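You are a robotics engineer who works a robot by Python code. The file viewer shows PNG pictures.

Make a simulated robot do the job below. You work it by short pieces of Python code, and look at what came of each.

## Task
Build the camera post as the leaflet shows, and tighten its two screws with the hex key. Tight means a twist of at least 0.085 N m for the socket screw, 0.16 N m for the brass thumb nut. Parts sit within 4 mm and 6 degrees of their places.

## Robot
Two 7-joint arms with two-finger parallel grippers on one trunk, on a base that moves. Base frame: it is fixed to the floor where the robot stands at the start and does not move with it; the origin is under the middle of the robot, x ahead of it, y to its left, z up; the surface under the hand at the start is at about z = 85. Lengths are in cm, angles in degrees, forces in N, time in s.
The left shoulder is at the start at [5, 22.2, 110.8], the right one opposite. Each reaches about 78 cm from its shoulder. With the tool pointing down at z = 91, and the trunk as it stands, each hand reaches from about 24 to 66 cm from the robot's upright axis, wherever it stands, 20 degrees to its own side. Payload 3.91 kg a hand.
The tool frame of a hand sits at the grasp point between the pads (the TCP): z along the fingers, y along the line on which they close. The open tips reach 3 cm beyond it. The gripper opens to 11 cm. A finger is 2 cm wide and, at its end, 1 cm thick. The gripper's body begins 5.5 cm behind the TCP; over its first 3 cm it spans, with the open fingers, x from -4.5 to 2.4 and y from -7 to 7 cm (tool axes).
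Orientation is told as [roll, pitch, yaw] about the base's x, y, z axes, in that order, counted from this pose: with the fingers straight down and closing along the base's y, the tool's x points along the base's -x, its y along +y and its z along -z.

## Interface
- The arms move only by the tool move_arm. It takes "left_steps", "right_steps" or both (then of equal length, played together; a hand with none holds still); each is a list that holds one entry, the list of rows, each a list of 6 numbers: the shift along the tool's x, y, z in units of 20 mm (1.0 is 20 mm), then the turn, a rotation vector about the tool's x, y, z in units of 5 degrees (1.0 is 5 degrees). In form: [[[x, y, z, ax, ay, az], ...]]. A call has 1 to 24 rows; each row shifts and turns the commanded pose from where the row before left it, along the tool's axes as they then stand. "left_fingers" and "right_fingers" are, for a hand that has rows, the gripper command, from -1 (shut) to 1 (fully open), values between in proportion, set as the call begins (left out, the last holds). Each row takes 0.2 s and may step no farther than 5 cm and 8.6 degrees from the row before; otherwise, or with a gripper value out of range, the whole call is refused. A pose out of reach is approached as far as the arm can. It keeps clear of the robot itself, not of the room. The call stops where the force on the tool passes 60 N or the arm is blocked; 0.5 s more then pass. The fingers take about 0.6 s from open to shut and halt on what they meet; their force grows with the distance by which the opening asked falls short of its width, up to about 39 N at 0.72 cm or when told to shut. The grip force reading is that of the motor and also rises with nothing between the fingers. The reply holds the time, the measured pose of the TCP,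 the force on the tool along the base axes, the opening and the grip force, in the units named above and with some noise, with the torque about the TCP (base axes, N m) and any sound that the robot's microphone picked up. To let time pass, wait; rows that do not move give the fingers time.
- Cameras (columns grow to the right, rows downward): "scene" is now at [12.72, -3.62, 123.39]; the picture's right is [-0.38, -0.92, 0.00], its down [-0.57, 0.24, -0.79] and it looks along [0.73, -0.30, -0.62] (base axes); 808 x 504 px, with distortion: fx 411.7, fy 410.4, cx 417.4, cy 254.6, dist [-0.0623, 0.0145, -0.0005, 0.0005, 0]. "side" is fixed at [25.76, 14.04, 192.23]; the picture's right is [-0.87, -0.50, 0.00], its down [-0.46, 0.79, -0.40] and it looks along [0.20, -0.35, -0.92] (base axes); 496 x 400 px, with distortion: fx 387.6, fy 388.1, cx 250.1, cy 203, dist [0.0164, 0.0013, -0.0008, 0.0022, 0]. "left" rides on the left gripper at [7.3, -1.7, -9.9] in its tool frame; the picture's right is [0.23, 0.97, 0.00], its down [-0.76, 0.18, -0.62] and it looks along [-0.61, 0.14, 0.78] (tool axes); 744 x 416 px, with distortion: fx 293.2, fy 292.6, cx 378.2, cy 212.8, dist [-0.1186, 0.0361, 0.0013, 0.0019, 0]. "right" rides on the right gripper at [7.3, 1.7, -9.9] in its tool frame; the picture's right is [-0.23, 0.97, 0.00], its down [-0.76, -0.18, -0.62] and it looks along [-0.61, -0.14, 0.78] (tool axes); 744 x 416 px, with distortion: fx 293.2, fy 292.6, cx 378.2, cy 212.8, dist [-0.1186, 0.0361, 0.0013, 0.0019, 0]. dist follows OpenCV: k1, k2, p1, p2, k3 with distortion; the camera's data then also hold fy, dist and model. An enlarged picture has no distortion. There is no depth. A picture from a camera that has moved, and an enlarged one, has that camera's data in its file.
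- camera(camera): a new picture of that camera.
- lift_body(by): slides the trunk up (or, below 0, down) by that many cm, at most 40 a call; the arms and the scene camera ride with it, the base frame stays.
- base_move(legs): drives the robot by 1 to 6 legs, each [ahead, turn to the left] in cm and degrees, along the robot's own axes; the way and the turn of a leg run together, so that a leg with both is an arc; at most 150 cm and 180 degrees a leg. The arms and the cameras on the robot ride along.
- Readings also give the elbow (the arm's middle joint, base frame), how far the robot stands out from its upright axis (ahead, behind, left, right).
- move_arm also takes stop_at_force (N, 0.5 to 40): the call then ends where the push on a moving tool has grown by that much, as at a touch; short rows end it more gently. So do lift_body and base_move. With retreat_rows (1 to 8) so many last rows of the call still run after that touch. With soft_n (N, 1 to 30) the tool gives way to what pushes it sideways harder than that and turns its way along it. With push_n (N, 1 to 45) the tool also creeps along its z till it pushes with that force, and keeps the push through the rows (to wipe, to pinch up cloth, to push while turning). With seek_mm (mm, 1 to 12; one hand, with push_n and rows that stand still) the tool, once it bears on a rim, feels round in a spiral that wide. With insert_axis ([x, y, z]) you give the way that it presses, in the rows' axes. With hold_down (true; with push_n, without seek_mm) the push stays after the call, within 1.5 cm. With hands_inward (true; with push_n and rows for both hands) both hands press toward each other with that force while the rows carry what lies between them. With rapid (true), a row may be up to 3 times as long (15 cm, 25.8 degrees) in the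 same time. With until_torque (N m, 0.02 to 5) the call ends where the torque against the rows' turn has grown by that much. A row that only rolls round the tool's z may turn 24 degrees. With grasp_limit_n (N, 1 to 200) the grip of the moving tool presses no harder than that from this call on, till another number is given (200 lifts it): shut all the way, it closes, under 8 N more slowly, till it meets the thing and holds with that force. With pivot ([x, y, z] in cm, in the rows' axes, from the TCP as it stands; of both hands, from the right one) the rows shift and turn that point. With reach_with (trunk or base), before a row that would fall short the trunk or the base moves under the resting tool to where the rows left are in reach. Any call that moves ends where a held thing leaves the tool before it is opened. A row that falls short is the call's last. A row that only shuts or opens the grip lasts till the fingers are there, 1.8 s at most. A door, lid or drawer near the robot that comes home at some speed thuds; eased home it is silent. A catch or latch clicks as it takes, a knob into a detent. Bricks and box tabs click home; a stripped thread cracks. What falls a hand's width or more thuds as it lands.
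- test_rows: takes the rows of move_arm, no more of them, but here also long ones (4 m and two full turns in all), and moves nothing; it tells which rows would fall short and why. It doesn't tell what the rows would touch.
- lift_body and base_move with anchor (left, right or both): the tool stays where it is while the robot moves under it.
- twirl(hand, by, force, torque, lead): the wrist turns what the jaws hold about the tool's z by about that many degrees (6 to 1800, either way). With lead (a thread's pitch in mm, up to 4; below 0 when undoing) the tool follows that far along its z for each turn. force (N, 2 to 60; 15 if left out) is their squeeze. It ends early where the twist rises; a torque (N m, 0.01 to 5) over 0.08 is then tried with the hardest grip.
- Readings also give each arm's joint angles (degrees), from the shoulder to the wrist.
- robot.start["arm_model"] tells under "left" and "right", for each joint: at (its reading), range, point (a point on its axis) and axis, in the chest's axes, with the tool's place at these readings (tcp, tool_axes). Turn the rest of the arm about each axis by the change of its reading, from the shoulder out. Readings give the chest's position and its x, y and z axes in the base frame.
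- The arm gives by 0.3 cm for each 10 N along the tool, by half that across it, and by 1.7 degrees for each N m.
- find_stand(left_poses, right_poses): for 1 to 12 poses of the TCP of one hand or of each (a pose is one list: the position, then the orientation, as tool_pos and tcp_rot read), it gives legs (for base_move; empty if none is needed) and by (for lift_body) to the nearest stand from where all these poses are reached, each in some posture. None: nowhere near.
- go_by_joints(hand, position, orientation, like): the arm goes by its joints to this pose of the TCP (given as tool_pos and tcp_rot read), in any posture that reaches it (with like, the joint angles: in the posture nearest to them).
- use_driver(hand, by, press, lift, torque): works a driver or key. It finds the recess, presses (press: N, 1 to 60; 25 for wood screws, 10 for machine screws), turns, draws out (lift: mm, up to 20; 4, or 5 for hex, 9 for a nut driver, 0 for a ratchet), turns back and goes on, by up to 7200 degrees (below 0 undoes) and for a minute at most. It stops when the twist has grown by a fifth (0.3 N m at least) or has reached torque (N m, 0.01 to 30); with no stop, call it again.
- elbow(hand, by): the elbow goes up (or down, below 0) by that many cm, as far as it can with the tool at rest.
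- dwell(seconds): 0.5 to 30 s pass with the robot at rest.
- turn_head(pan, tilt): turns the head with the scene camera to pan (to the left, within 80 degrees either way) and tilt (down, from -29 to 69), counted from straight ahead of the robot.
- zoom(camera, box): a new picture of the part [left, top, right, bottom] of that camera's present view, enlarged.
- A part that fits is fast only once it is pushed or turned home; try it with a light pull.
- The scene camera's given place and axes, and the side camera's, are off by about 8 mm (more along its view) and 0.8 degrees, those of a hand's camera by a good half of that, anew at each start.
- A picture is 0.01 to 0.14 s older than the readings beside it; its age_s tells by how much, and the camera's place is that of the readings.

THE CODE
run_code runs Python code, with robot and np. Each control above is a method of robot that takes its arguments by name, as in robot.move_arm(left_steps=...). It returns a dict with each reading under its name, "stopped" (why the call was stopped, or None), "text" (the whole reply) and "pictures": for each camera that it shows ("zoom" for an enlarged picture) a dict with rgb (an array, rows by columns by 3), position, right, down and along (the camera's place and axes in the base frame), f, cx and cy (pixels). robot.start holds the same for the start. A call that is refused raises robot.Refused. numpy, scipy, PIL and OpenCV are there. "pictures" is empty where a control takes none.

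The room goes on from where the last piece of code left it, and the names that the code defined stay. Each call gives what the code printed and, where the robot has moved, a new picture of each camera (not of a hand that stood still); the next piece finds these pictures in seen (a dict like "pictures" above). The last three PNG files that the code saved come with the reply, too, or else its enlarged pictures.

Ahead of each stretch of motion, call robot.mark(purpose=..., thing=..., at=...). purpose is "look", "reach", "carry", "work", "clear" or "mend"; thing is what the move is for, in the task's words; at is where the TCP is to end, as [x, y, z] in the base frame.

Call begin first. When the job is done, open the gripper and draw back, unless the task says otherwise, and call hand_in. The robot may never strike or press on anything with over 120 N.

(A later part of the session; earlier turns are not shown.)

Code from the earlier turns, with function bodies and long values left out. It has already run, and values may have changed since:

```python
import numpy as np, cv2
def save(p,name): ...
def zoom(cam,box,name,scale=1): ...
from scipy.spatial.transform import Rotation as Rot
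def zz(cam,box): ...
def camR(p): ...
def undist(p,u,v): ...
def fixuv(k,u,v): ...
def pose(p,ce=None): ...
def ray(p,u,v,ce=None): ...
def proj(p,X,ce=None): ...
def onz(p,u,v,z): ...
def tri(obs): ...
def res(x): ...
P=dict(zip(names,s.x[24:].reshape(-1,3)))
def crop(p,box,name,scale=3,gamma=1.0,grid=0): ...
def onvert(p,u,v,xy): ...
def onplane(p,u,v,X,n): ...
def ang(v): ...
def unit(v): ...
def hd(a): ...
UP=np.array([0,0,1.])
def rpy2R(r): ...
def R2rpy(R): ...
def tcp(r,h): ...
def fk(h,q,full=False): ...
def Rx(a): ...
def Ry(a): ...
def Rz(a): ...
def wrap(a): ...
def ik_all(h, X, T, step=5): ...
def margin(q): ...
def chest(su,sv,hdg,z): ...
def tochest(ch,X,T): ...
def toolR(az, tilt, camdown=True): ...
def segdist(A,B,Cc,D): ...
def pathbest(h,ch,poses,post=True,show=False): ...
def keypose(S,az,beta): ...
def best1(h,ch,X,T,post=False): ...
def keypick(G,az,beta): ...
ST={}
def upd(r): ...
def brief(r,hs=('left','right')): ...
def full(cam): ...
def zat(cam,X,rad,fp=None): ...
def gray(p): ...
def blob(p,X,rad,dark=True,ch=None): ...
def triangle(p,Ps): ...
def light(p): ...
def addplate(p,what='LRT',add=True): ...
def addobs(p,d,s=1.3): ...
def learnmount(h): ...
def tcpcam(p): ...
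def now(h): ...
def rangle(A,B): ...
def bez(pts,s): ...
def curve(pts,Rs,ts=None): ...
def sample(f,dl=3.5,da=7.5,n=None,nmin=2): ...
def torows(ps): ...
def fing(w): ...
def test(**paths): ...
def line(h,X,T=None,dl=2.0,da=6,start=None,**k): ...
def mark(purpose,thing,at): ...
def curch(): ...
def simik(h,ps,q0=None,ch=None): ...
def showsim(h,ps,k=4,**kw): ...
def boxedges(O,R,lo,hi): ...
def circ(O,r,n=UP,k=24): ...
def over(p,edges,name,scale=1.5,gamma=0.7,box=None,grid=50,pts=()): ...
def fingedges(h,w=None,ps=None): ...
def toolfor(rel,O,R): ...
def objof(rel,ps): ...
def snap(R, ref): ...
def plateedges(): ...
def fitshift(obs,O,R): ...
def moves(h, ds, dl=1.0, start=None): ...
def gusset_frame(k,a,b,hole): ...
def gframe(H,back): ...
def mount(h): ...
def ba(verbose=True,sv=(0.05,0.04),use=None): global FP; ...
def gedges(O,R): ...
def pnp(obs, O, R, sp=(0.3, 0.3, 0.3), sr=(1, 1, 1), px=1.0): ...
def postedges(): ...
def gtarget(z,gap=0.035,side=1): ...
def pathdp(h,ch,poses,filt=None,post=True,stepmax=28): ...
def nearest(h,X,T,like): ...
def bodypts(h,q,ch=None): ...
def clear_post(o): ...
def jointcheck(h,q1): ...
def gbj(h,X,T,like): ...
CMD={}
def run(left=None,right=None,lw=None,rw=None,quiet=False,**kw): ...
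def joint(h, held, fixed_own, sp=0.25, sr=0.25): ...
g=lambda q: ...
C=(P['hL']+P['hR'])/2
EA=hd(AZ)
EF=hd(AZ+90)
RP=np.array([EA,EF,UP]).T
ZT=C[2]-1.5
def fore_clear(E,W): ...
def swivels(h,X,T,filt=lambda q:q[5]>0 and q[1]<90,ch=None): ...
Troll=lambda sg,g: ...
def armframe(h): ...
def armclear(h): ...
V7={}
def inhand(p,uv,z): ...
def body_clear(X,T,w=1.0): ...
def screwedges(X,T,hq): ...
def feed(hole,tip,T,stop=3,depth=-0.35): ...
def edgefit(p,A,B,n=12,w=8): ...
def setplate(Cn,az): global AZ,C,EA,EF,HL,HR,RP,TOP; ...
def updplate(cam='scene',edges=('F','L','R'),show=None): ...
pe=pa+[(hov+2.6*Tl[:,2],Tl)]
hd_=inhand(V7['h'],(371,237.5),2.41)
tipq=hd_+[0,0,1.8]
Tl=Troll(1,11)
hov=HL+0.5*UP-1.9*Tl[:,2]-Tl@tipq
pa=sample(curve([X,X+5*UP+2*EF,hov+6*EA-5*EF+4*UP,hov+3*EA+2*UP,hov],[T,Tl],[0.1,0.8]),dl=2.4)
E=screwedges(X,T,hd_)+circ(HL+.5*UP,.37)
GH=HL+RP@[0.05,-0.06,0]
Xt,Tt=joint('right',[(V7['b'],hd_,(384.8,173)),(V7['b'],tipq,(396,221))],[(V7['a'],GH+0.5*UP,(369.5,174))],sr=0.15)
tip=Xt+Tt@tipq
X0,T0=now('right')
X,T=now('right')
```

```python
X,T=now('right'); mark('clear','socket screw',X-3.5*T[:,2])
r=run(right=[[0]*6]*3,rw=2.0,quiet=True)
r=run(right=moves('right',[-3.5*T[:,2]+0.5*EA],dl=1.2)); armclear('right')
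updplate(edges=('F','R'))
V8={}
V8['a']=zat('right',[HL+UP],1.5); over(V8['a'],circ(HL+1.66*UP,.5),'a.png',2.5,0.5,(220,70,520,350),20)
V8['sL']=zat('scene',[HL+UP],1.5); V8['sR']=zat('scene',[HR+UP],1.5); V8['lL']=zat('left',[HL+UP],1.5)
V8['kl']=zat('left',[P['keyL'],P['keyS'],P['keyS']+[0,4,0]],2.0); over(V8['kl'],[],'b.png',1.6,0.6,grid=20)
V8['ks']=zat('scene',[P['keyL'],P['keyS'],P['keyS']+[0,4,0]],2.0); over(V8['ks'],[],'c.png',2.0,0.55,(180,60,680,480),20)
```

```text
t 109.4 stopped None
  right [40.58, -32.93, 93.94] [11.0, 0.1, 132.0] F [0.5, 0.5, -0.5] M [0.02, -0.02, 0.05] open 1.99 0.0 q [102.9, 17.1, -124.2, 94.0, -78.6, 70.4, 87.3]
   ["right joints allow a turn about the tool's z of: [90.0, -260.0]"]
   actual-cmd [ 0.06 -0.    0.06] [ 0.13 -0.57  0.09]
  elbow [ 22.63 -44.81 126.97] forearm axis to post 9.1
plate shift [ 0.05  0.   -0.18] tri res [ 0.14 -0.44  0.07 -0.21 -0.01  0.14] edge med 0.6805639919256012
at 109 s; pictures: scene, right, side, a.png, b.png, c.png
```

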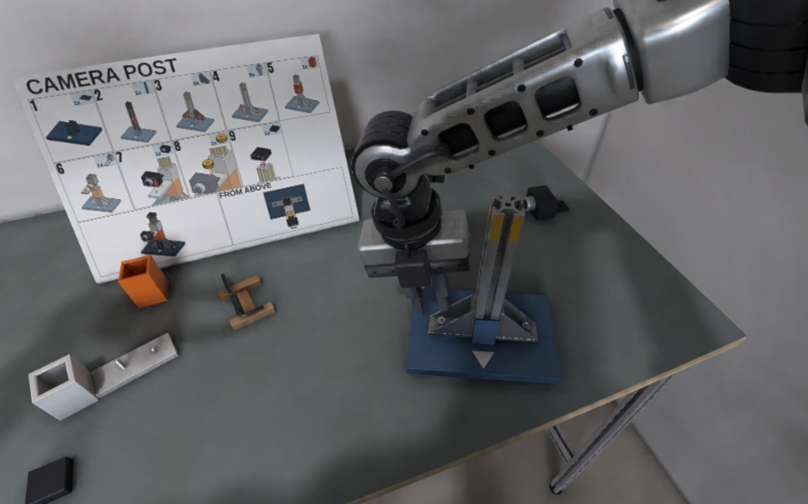

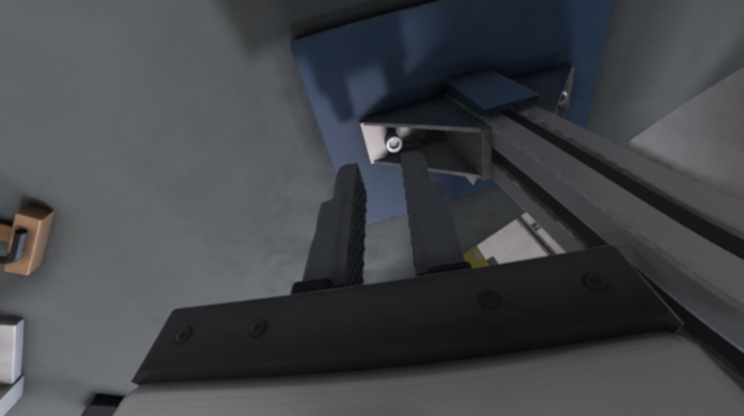

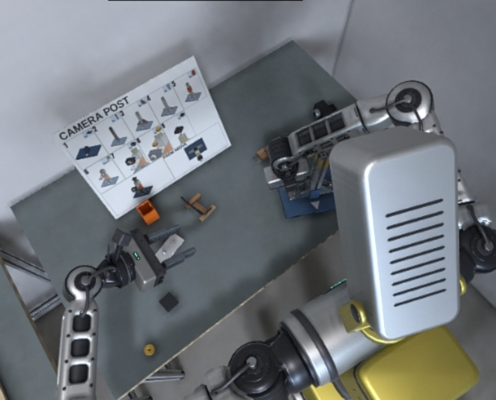

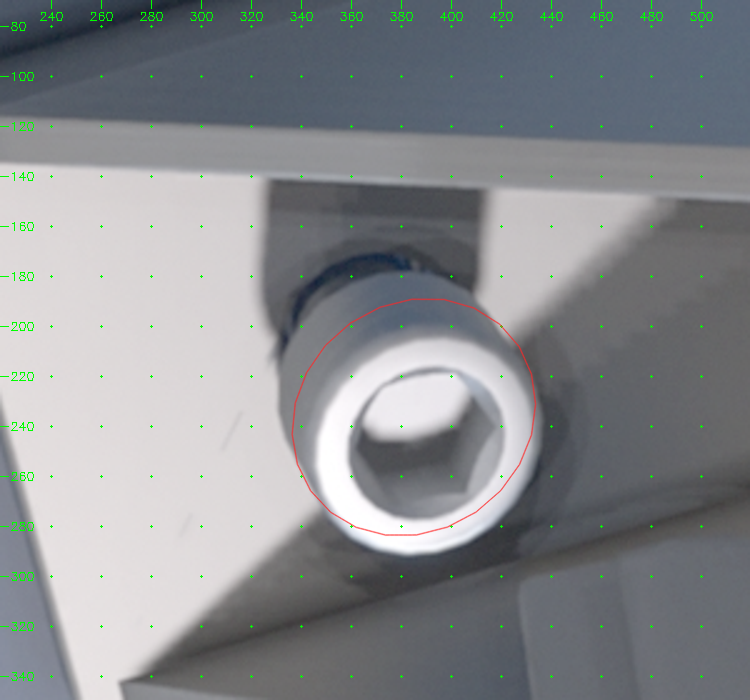

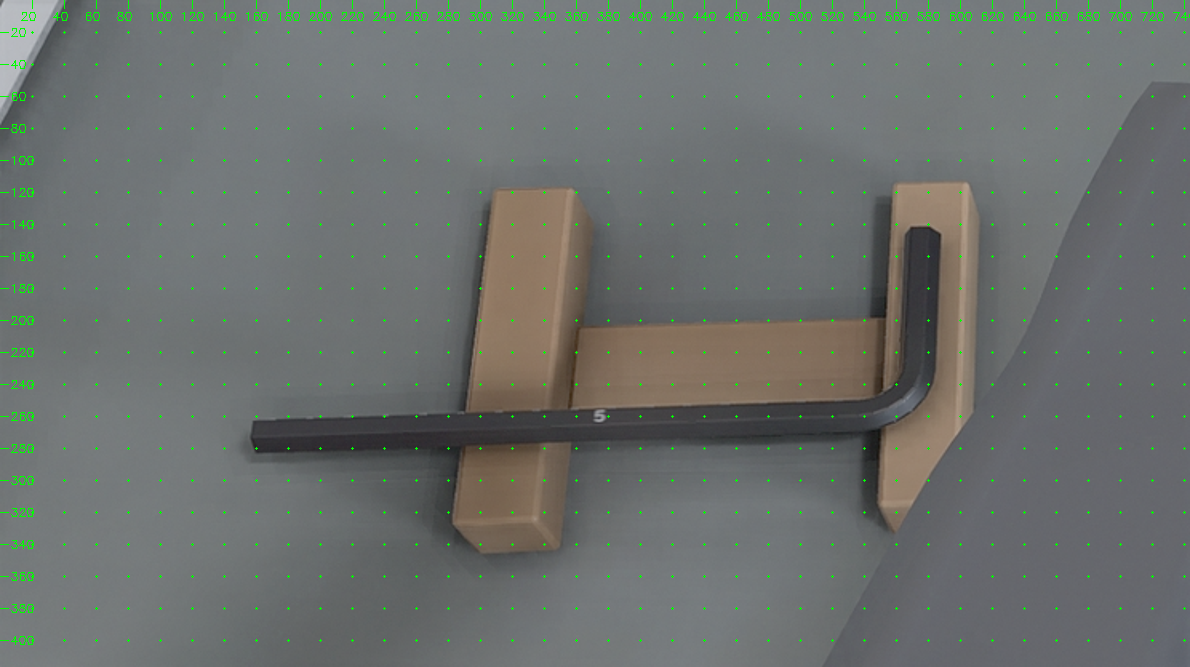

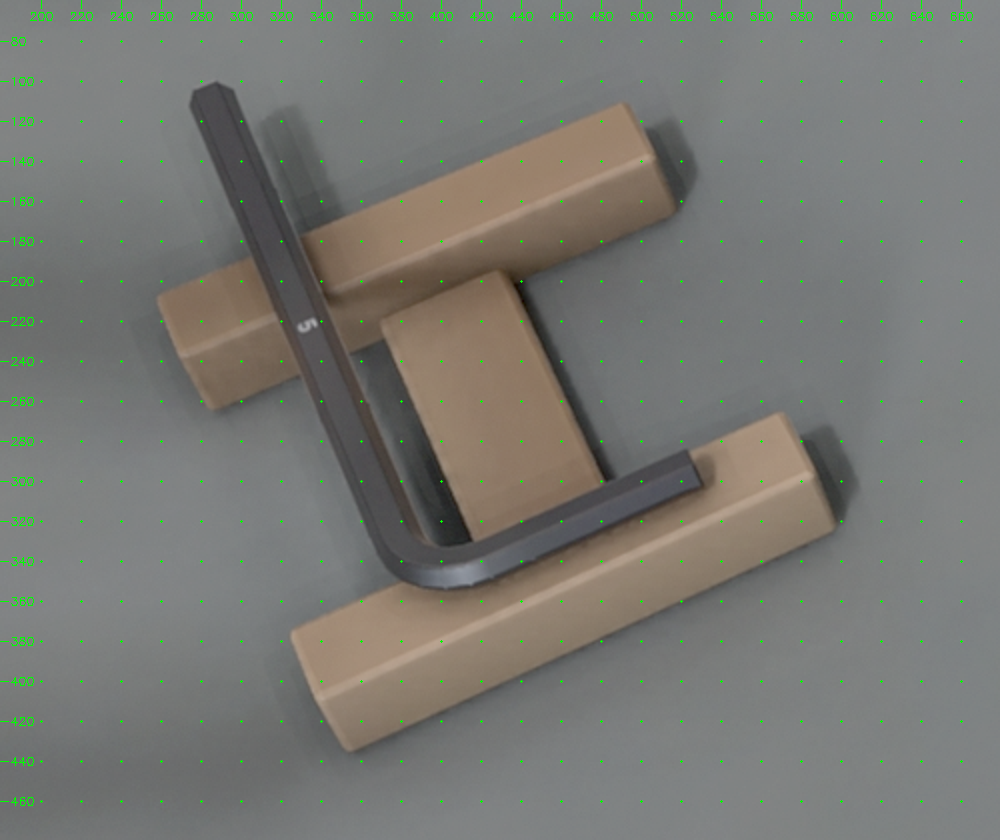

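```python
kl,ks=V8['kl'],V8['ks']
K={n:tri([(kl,*a),(ks,*b)]) for n,(a,b) in dict(t1=((158,262.5),(287.5,100)),t2=((156.5,273),(277,104)),five=((374.5,259.5),(333,222)),s1=((569,141),(523,284)),s2=((581,141.5),(526,293)),
 fb1=((307,117),(492,109)),fb2=((358,117),(506,137)),fb3=((283,326),(257,208)),fb4=((335,323),(269,238)),nb1=((558,114),(570,264)),nb2=((604,114),(585,296)),nb3=((549,314),(324,376)),bot=((350,343),(285,265)),con=((362,205),(429,194))).items()}
tipK=(K['t1']+K['t2'])/2; kd=unit((tipK-K['five'])*[1,1,0]); print(tipK,ang(kd),ang(K['fb1']-K['fb2']),ang(K['fb1']-K['fb3'])+90,ang(K['fb1']-K['nb1']))
zk=np.mean([K[n][2] for n in('t1','t2','five','s1','s2')])
a=onz(ks,371,313,zk); print('top-flat line',ang(tipK-onz(ks,373.5,320,zk)))
RK=np.array([kd,np.cross(UP,kd),UP]).T; OK_=np.array([*tipK[:2],zk-0.25])
for n in K: print(n,(K[n]-OK_)@RK)
print('con left',(onz(ks,369,220,K['con'][2])-OK_)@RK, 'ZT',ZT,OK_)
hLs=tri([(V8['a'],390,247),(V8['sL'],*proj(V8['sL'],HL+1.66*UP))]); print((hLs-HL)@RP)
crop(V8['sL'],(350,190,460,300),'a.png',8,0.6,10); crop(V8['sR'],(350,190,460,300),'b.png',8,0.6,10); print(proj(V8['sL'],HL+1.66*UP),proj(V8['sR'],HR+1.66*UP))
```

```text
[ 68.18 -17.01  86.63] -10.481147188689809 -11.297089577662913 -9.780371291934017 -10.548361715269785
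top-flat line -10.635844233144864
t1 [-0.   -0.13  0.26]
t2 [0.   0.13 0.25]
five [-4.71 -0.    0.29]
s1 [-9.04 -3.3   0.23]
s2 [-9.34 -3.27  0.23]
fb1 [-2.63 -4.47 -0.28]
fb2 [-3.81 -4.45 -0.25]
fb3 [-2.7   1.48 -0.23]
fb4 [-3.84  1.47 -0.21]
nb1 [-8.63 -4.46 -0.29]
nb2 [-9.77 -4.44 -0.28]
nb3 [-8.67  1.46 -0.26]
bot [-3.83  1.48 -1.36]
con [-3.9  -2.23 -0.97]
con left [-3.9  -0.72 -0.97] ZT 84.94578769836806 [ 68.18 -17.01  86.37]
[-0.01  0.07  1.76]
[402.75 235.67] [404.19 231.71]
at 109 s; pictures: a.png, b.png
```

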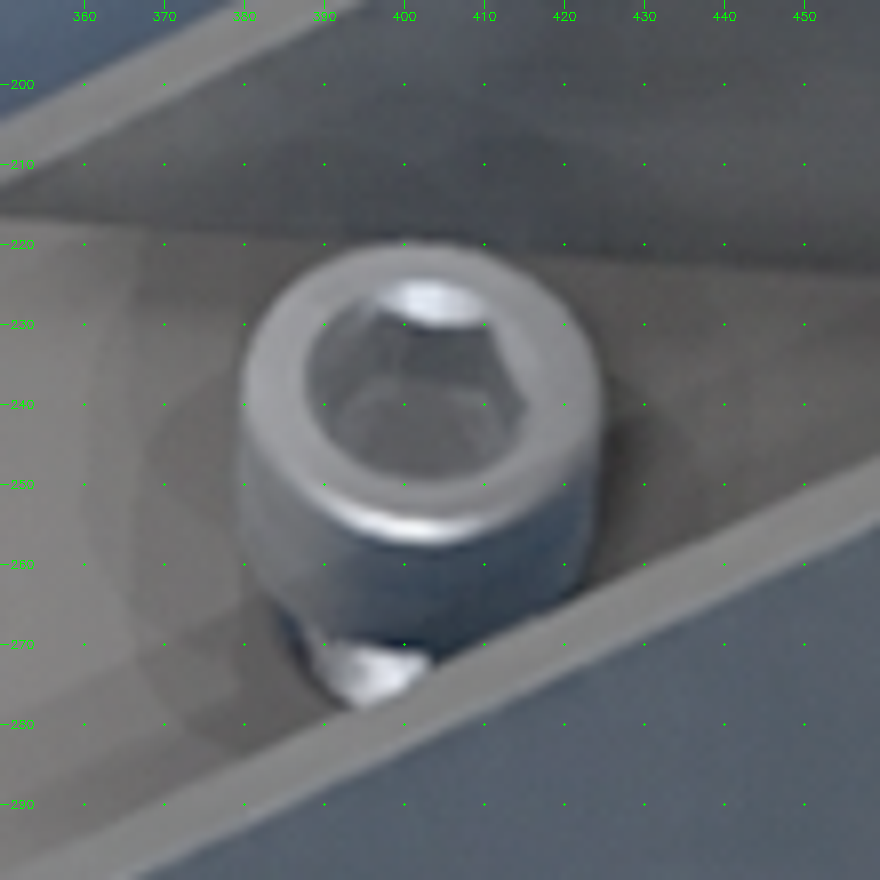

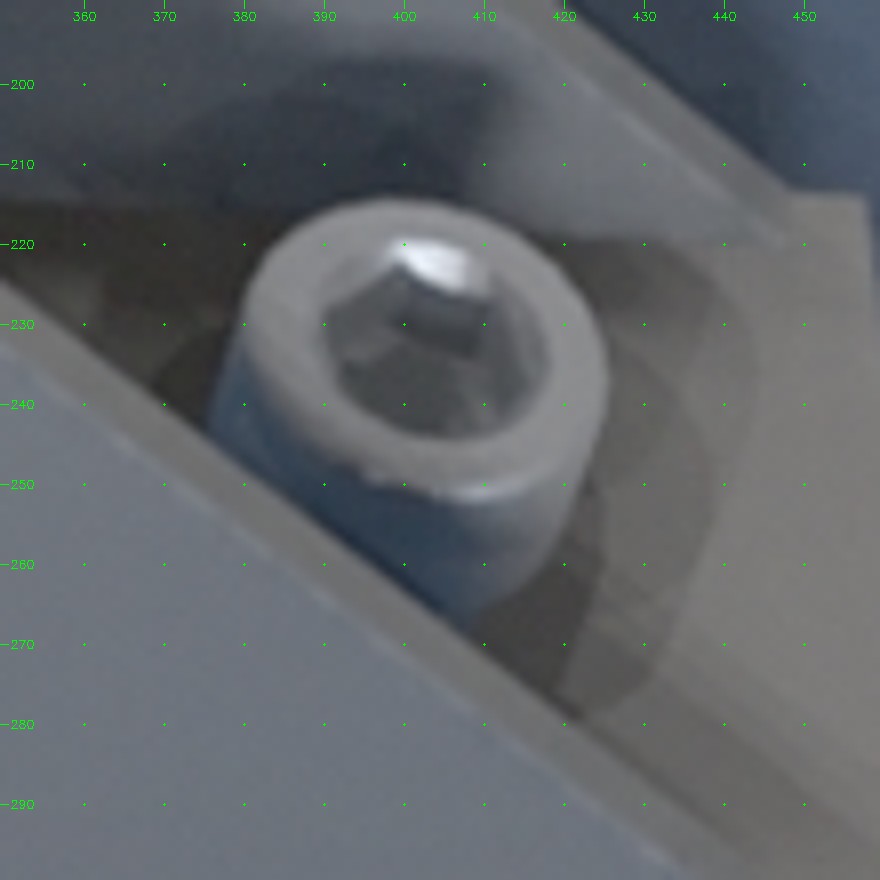

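```python
BETA=32; b=np.radians(BETA); kd=hd(-10.55); RK=np.array([kd,np.cross(UP,kd),UP]).T
zK=np.cos(b)*kd-np.sin(b)*UP; xK=np.sin(b)*kd+np.cos(b)*UP; TK=np.array([xK,np.cross(zK,xK),zK]).T
corner=OK_+RK@[-6.0,0,-0.82]; GK=corner-TK@[-1,0,3]; preK=GK+4.5*UP-1.5*kd
print(GK,(OK_-GK)@TK)
def jointcheck(h,q1,n=11,extra=None):
    q0=np.array(ST[h+'_joint angles']); ch=curch()
    for s in np.linspace(0,1,n):
        q=q0+s*(q1-q0); x,t,pts,axs=fk(h,q,True); X=ch[0]+ch[1]@x; T=ch[1]@t; E=ch[0]+ch[1]@pts[3]; W=ch[0]+ch[1]@pts[5]
        tip=X+T@(np.array([0,0,3.]) if extra is None else extra); d=(tip-C)@RP
        print('  ',np.round(X),'tip(plate)',np.round(d,1),'body %.1f'%body_clear(X,T),'fore %.1f'%fore_clear(E,W),'elbow',np.round(E),'toL %.0f'%min(np.linalg.norm(v-now_left) for v in(X,W,X+T@[8,1.7,-11])))
now_left=now('left')[0]
swivels('right',GK,TK,filt=lambda q:q[5]<0 and q[1]<90)
q1=nearest('right',preK,TK,np.array([70,-3,-110,75,0,-58,-93])); print(q1); jointcheck('right',q1)
```

```text
[ 60.3  -15.54  87.99] [ 2.87 -0.    7.65]
   [  87  -21 -141   71   25  -51  -53] elbow z 119 axis to post 13.0
   [  81  -15 -130   71   19  -54  -63] elbow z 116 axis to post 10.0
   [  74  -10 -119   71   13  -57  -73] elbow z 113 axis to post 7.9
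   [  66   -7 -108   71    6  -58  -84] elbow z 109 axis to post 7.4
   [ 57  -5 -97  71   0 -59 -94] elbow z 106 axis to post 8.8
   [  49   -5  -85   71   -7  -58 -104] elbow z 102 axis to post 10.9
   [  40   -6  -74   71  -14  -56 -115] elbow z 100 axis to post 13.2
   [  32   -9  -62   71  -20  -54 -125] elbow z 98 axis to post 15.6
   [  25  -14  -51   71  -26  -50 -135] elbow z 96 axis to post 18.1
   [  19  -20  -41   71  -31  -46 -146] elbow z 96 axis to post 20.3
[  68.24   -2.81 -103.03   81.94    8.63  -65.46  -88.4 ]
   [ 41. -33.  94.] tip(plate) [ 6.9 -0.   4.7] body 1.7 fore 9.1 elbow [ 23. -45. 127.] toL 33
   [ 43. -26.  93.] tip(plate) [13.9  4.6  3.3] body 6.0 fore 8.5 elbow [ 24. -44. 125.] toL 31
   [ 45. -19.  93.] tip(plate) [20.9  8.5  3.8] body 9.2 fore 7.9 elbow [ 24. -43. 124.] toL 30
   [ 48. -13.  94.] tip(plate) [27.4 10.9  5.7] body 10.1 fore 7.4 elbow [ 25. -43. 122.] toL 26
   [ 51. -10.  96.] tip(plate) [32.8 11.6  8.2] body 11.8 fore 7.0 elbow [ 26. -42. 120.] toL 21
   [54. -8. 98.] tip(plate) [37.  10.5 10.6] body 13.6 fore 6.6 elbow [ 26. -41. 119.] toL 19
   [ 57.  -7. 100.] tip(plate) [39.7  8.  12.2] body 15.2 fore 6.3 elbow [ 27. -40. 117.] toL 18
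   [ 60.  -9. 100.] tip(plate) [40.7  4.8 12.3] body 16.5 fore 6.2 elbow [ 27. -39. 115.] toL 20
   [ 61. -11.  98.] tip(plate) [40.   1.8 10.8] body 17.9 fore 6.2 elbow [ 27. -38. 113.] toL 21
   [ 61. -13.  96.] tip(plate) [37.8 -0.4  8.1] body 19.4 fore 6.3 elbow [ 27. -36. 112.] toL 20
   [ 59. -15.  92.] tip(plate) [34.3 -1.   4.5] body 21.2 fore 6.6 elbow [ 27. -35. 110.] toL 20
at 109 s; pictures: none, as the robot has not moved
```

```python
q1=nearest('right',preK,TK,np.array([86,-10,-124,82,22,-60,-66])); print(q1); jointcheck('right',q1,7)
mark('reach','hex key',GK)
r=gbj('right',preK,TK,q1); CMD['right']=(preK,TK); armclear('right')
def keyedges(O,R):
    E=[]
    for t in np.radians(np.arange(0,360,60)):
        o=np.array([0,np.cos(t),np.sin(t)])*0.289; E.append((O+R@o,O+R@(o+[-8.2,0,0]))); o2=np.array([0,np.cos(t+np.pi/3),np.sin(t+np.pi/3)])*0.289; E.append((O+R@o,O+R@o2))
    return E+[(O+R@[-9.2,-1,0],O+R@[-9.2,-3.3,0])]
V8['k']=zat('right',[OK_,OK_+RK@[-9.2,-3.3,0],OK_+RK@[-9.2,1,0]],1.0); over(V8['k'],keyedges(OK_,RK),'a.png',2,0.6,(130,0,620,417),20)
V8['k2']=zat('left',[OK_,OK_+RK@[-9.2,-3.3,0],GK+4*UP],2.0); over(V8['k2'],keyedges(OK_,RK)+fingedges('right'),'b.png',1.6,0.6,grid=20)
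```

```text
[  85.98  -10.55 -124.08   81.94   21.3   -60.27  -66.83]
   [ 41. -33.  94.] tip(plate) [ 6.9 -0.   4.7] body 1.7 fore 9.1 elbow [ 23. -45. 127.] toL 33
   [ 44. -22.  93.] tip(plate) [17.2  6.7  3.3] body 8.0 fore 8.7 elbow [ 24. -43. 126.] toL 30
   [ 48. -14.  94.] tip(plate) [27.  10.4  5. ] body 10.3 fore 8.6 elbow [ 26. -41. 124.] toL 26
   [53. -9. 96.] tip(plate) [34.6  9.9  7.6] body 13.0 fore 8.8 elbow [ 27. -39. 123.] toL 22
   [58. -9. 97.] tip(plate) [38.8  6.3  8.7] body 15.6 fore 9.3 elbow [ 29. -37. 121.] toL 22
   [ 60. -11.  95.] tip(plate) [38.6  1.8  7.4] body 18.1 fore 9.9 elbow [ 30. -35. 120.] toL 21
   [ 59. -15.  92.] tip(plate) [34.3 -1.   4.5] body 21.2 fore 10.6 elbow [ 30. -33. 118.] toL 20
t 113.0 stopped None
  right [58.87, -15.28, 92.44] [-0.3, 57.8, 169.3] F [0.6, 0.3, 0.2] M [-0.03, 0.0, 0.02] open 1.99 0.2 q [85.4, -10.1, -123.4, 81.8, 21.0, -60.2, -67.5]
  elbow [ 30.12 -32.93 118.18] forearm axis to post 10.4
at 113 s; pictures: scene, right, side, a.png, b.png
```

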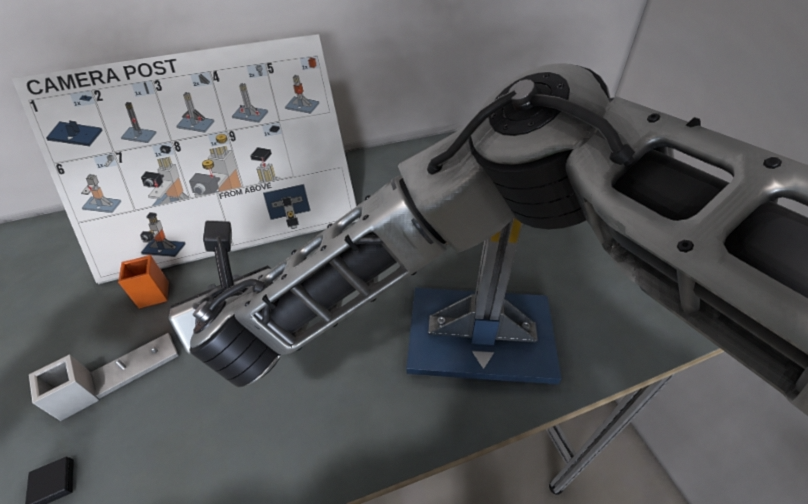

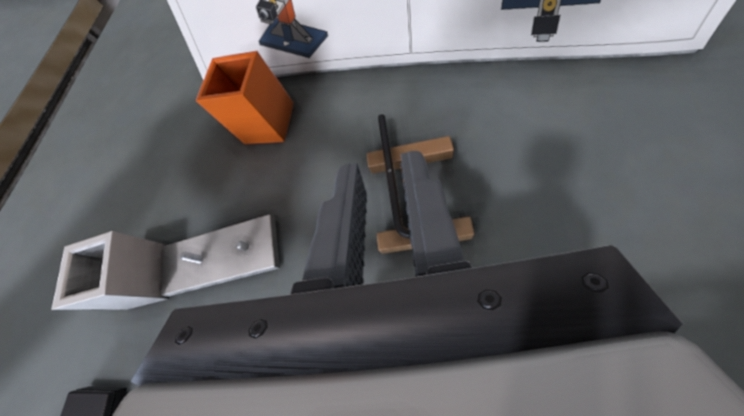

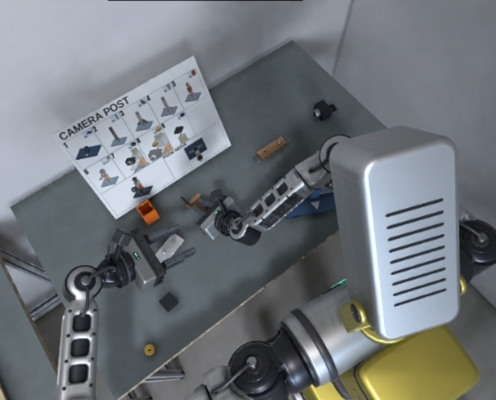

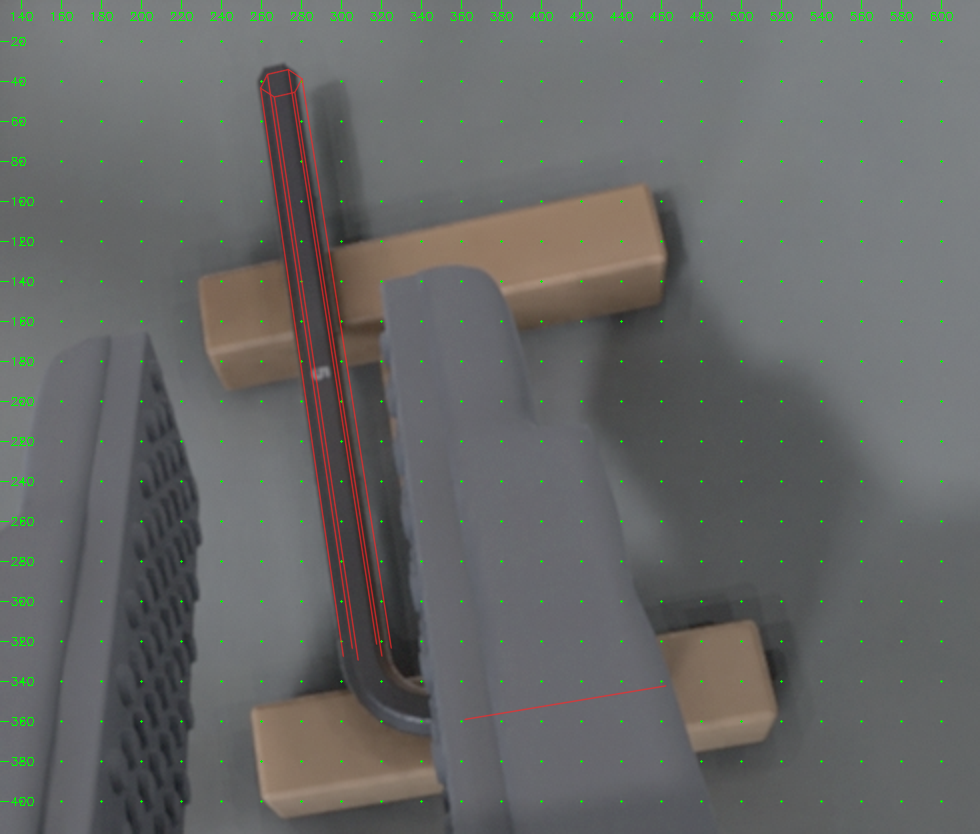

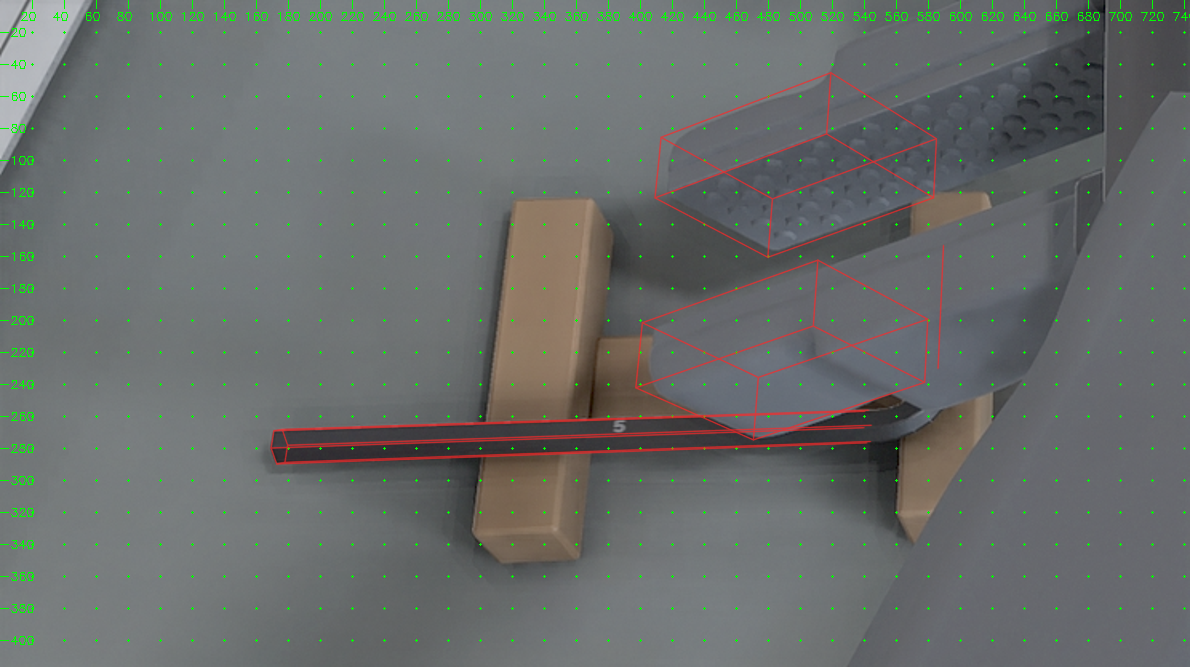

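```python
X,T=CMD['right']
r=run(right=sample(curve([X,GK+1.5*UP,GK],[T,TK]),dl=0.9),rw=1.6,stop_at_force=4); armclear('right')
V8['k']=zat('right',[OK_,OK_+RK@[-9.2,-1,0],OK_+RK@[-9.2,1,0]],1.0); over(V8['k'],keyedges(OK_,RK),'a.png',2,0.6,(130,0,620,417),20)
V8['k2']=zat('left',[OK_,OK_+RK@[-9.2,-3.3,0],GK+2*UP],2.0); over(V8['k2'],fingedges('right'),'b.png',1.6,0.6,grid=20)
X,T=now('right'); print((X+T@[-1,0,3]-OK_)@RK,np.degrees(Rot.from_matrix(T@TK.T).as_rotvec())@RK)
```

```text
t 115.4 stopped None
  right [60.23, -15.46, 88.06] [-0.3, 57.8, 169.3] F [-0.7, -0.2, 0.1] M [0.02, 0.0, -0.01] open 1.61 0.1 q [73.5, -10.0, -119.2, 70.7, 12.8, -56.4, -73.5]
   ["right joints allow a turn about the tool's z of: [190.0, -120.0]"]
   actual-cmd [0.21 0.04 0.01] [ 0.27 -0.13 -0.07]
  elbow [ 29.04 -32.23 112.48] forearm axis to post 7.9
[-5.9   0.2  -0.82] [ 0.27  0.13 -0.07]
at 115 s; pictures: scene, right, side, a.png, b.png
```

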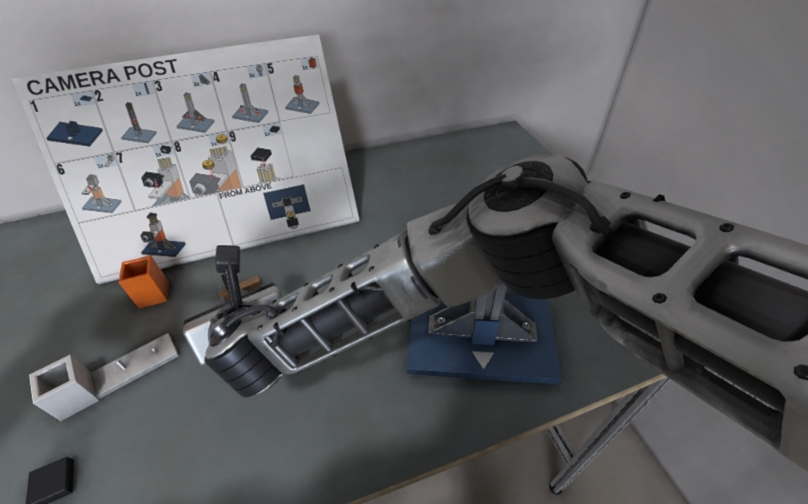

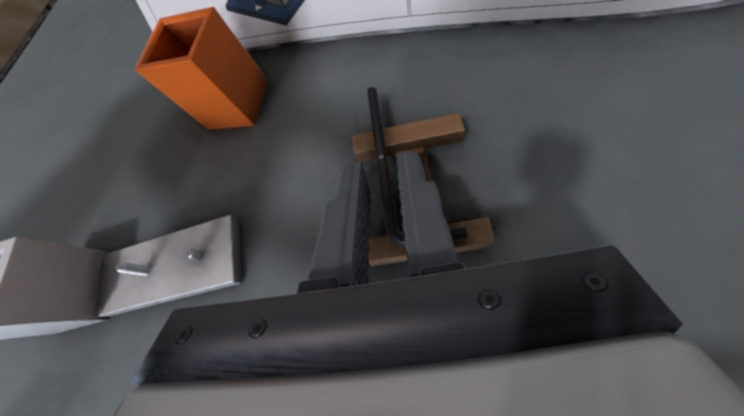

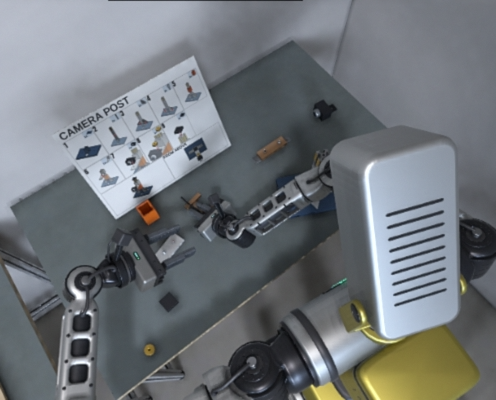

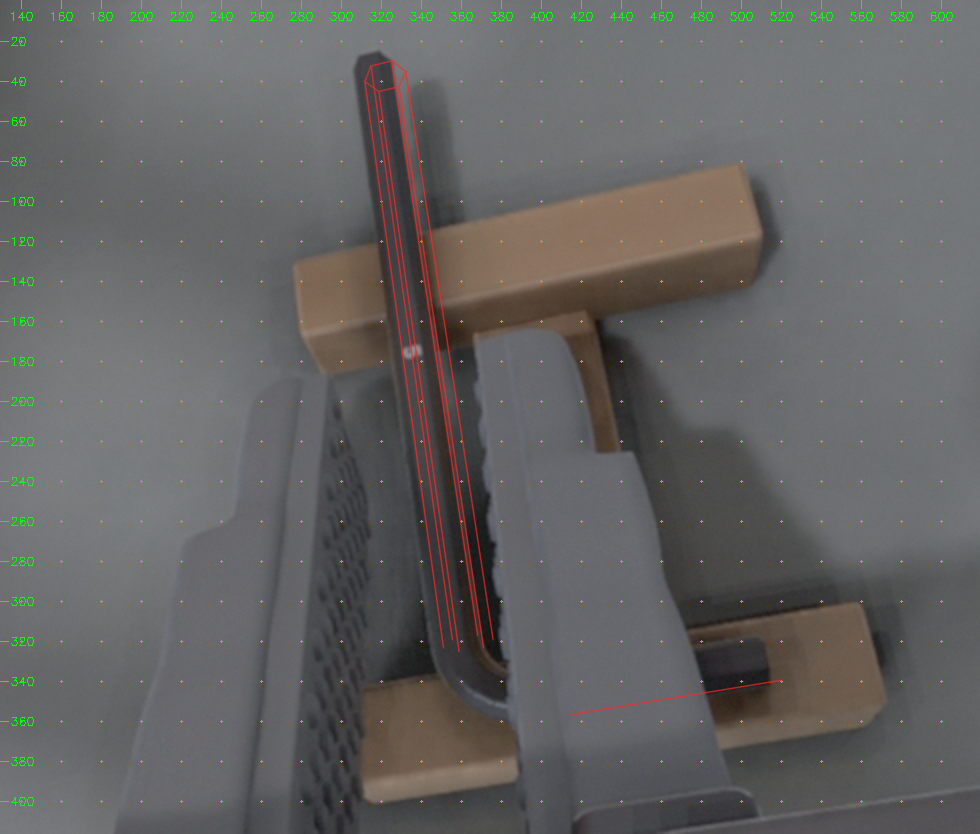

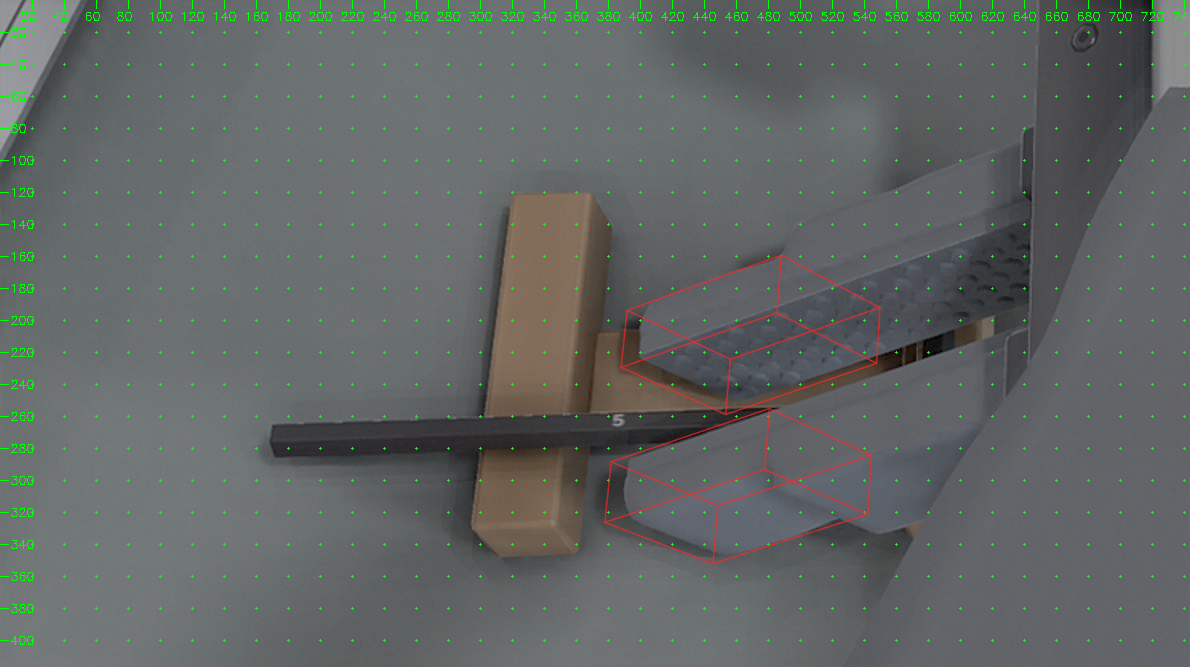

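```python
r=run(right=[[0]*6]*4,rw=0,grasp_limit_n=200)
X,T=now('right')
V8['kt']=zat('right',[X+T@[2.9,0,7.7]],0.8); crop(V8['kt'],(280,120,460,300),'a.png',5,0.5,20)
V8['k']=zat('right',[OK_,OK_+RK@[-9.2,-1,0],OK_+RK@[-9.2,1,0]],1.0); over(V8['k'],[],'b.png',2,0.5,(130,0,620,417),20)
V8['k2']=zat('left',[OK_,OK_+RK@[-9.2,-3.3,0],GK+2*UP],2.0); over(V8['k2'],keyedges(OK_,RK),'c.png',1.6,0.6,grid=20)
```

```text
t 116.6 stopped None
  right [60.22, -15.44, 88.06] [-0.5, 57.9, 169.0] F [-0.7, 0.7, 0.7] M [0.0, 0.01, 0.02] open 0.44 39.3 q [73.5, -10.0, -119.2, 70.7, 12.8, -56.4, -73.4]
   ["right joints allow a turn about the tool's z of: [190.0, -120.0]"]
   actual-cmd [0.22 0.06 0.01] [ 0.27 -0.15 -0.05]
at 117 s; pictures: scene, right, side, a.png, b.png, c.png
```

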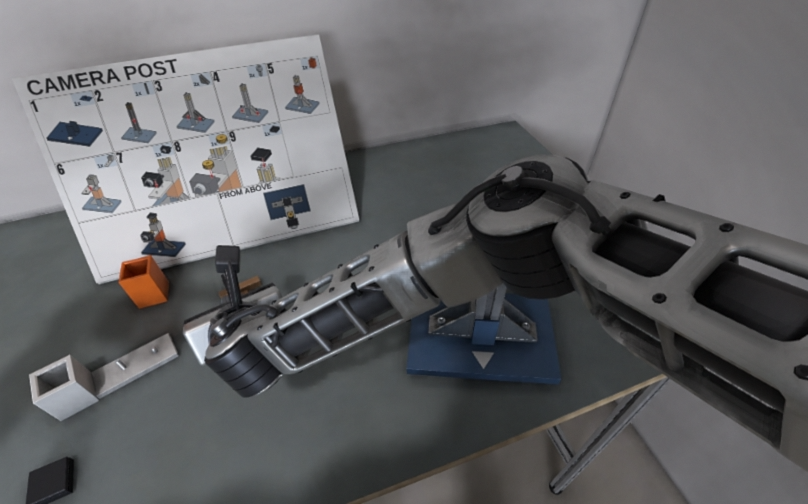

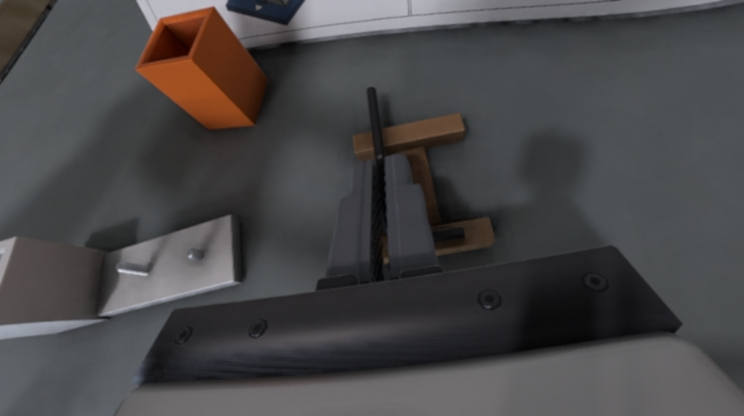

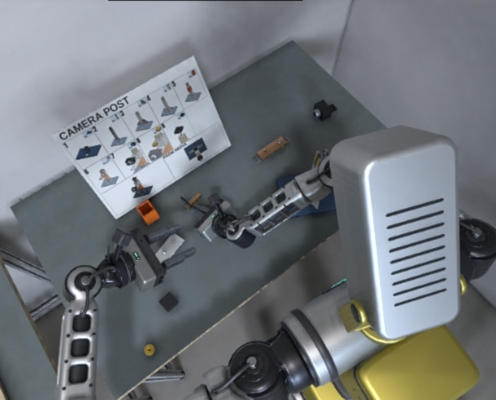

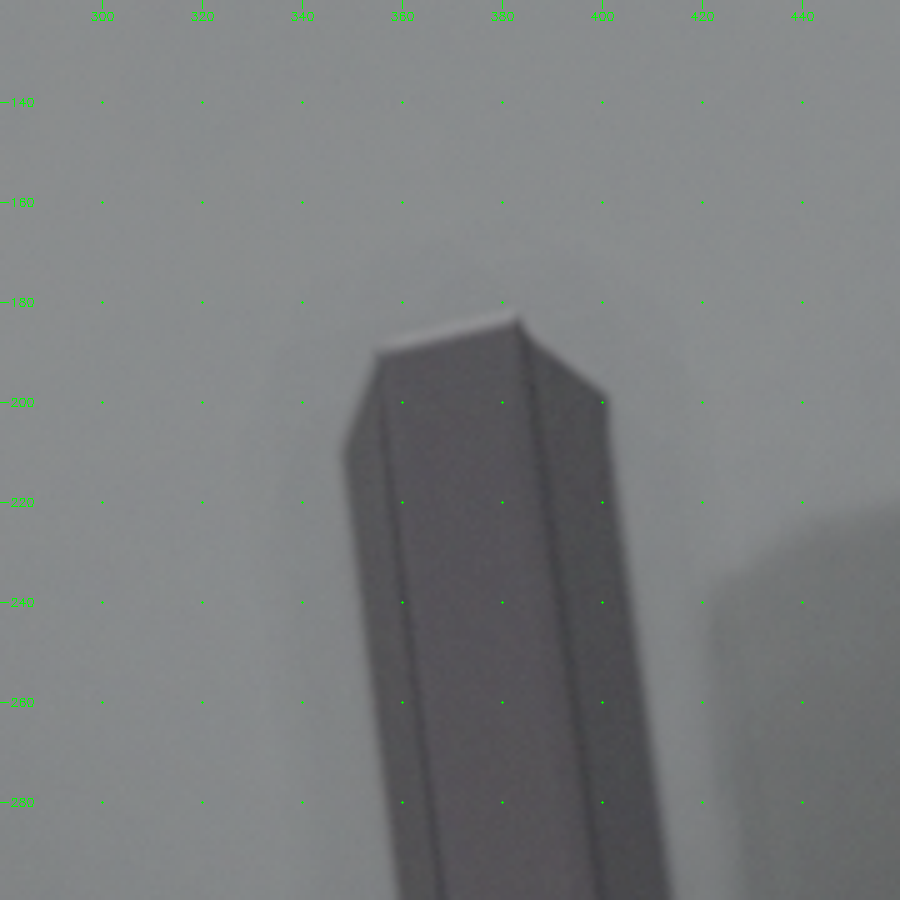

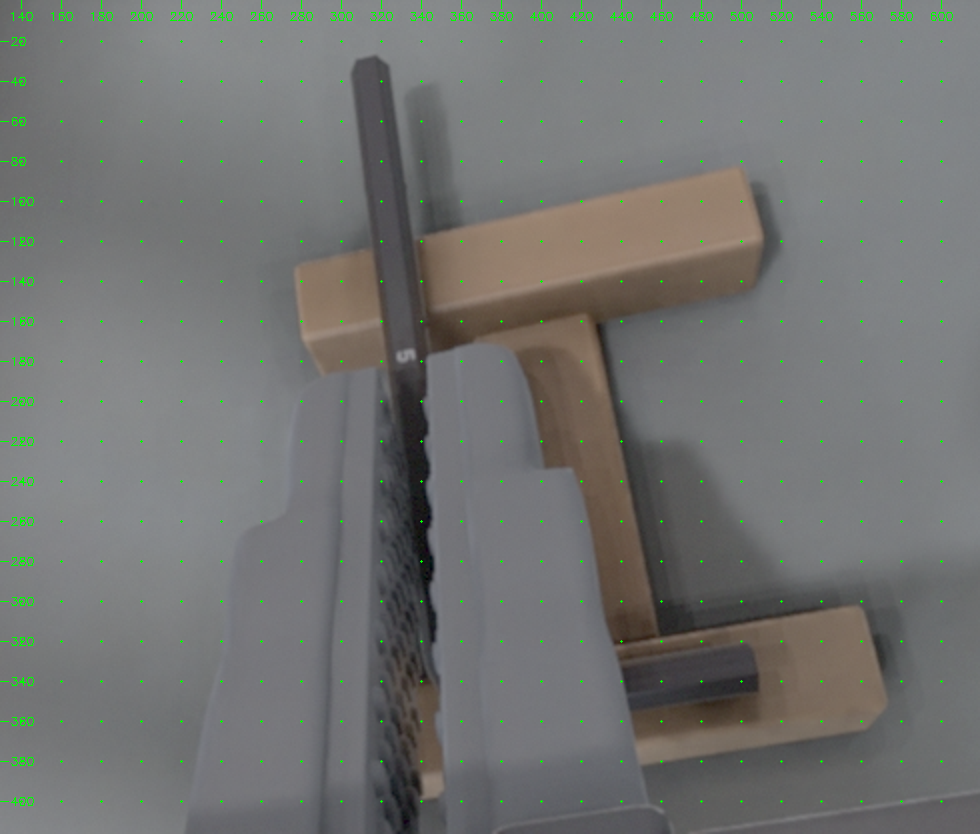

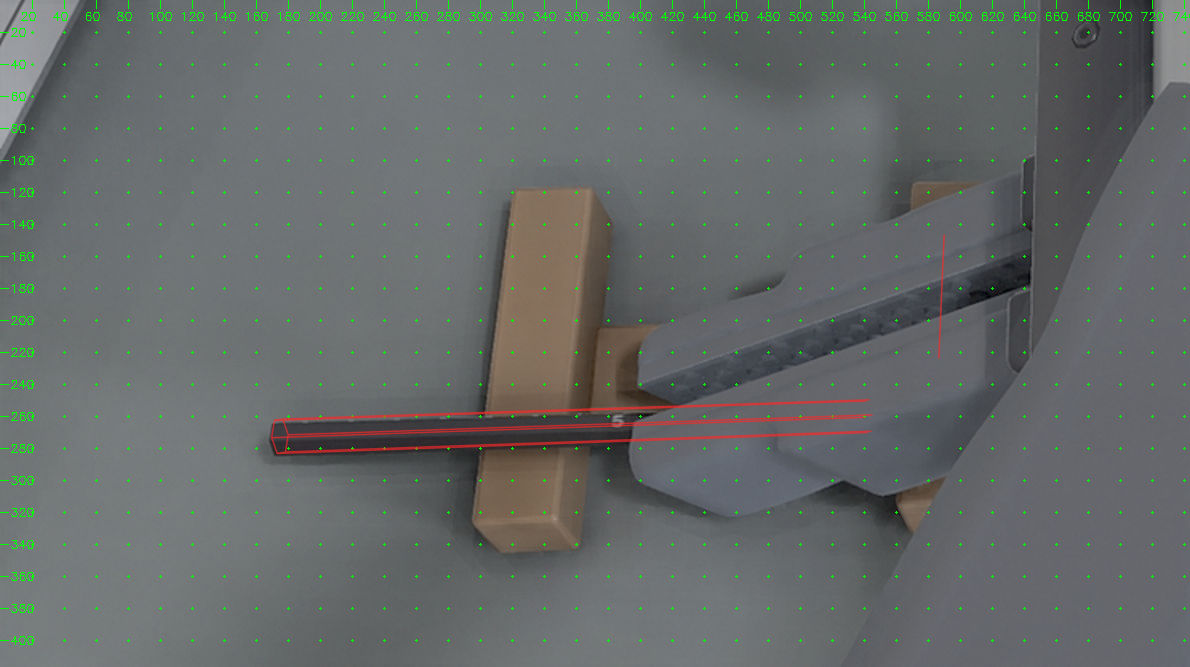

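```python
Xt,Tt=joint('right',[(V8['k2'],(0.96,0.28,3.02),(398,240.5))],[(V8['kt'],OK_,(374.5,204.5))],sr=0.1)
ktip=(OK_-Xt)@Tt; kax=unit((kd@Tt)*[1,0,1]); print(ktip,kax,np.degrees(np.arctan2(kax[0],kax[2])))
KGRASP=(now('right'),CMD['right'])
def hexang(p,c,corners,z):
    c=onz(p,*c,z); a=[ang(onz(p,*q,z)-c) for q in corners]; print(np.round(a,1),np.round(np.mod(a,60),1),[round(np.linalg.norm(onz(p,*q,z)-c),2) for q in corners])
    return np.degrees(np.angle(np.mean(np.exp(6j*np.radians(a)))))/6%60
crop(V8['a'],(340,200,440,300),'a.png',9,1.2,10)
print(hexang(V8['a'],(390,247),[(406,266),(420.5,240),(404,218)],C[2]+1.66))
print(hexang(V8['sL'],(402,237.5),[(415.5,240),(411,229),(396.5,227.5)],C[2]+1.66))
print(hexang(V8['sR'],(403.5,232.5),[(390,229),(400,222.5),(411,227),(392,237.5)],C[2]+1.66))
```

```text
tool error [-0.28  0.04 -0.03] [-0.01 -0.   -0.01] res [-0.3 -0.2  0.1 -0.2]
[2.97 0.02 7.74] [ 0.53 -0.    0.85] 32.11273522596965
[ 157.5 -142.1  -85.5] [37.5 37.9 34.5] [np.float64(0.28), np.float64(0.32), np.float64(0.32)]
36.62023654414885
[-146.2  -86.1  -21.1] [33.8 33.9 38.9] [np.float64(0.3), np.float64(0.31), np.float64(0.29)]
35.51180384999009
[ 28.4 -37.4 -96.6  71.8] [28.4 22.6 23.4 11.8] [np.float64(0.29), np.float64(0.26), np.float64(0.24), np.float64(0.31)]
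21.830386770966125
at 117 s; pictures: a.png
```

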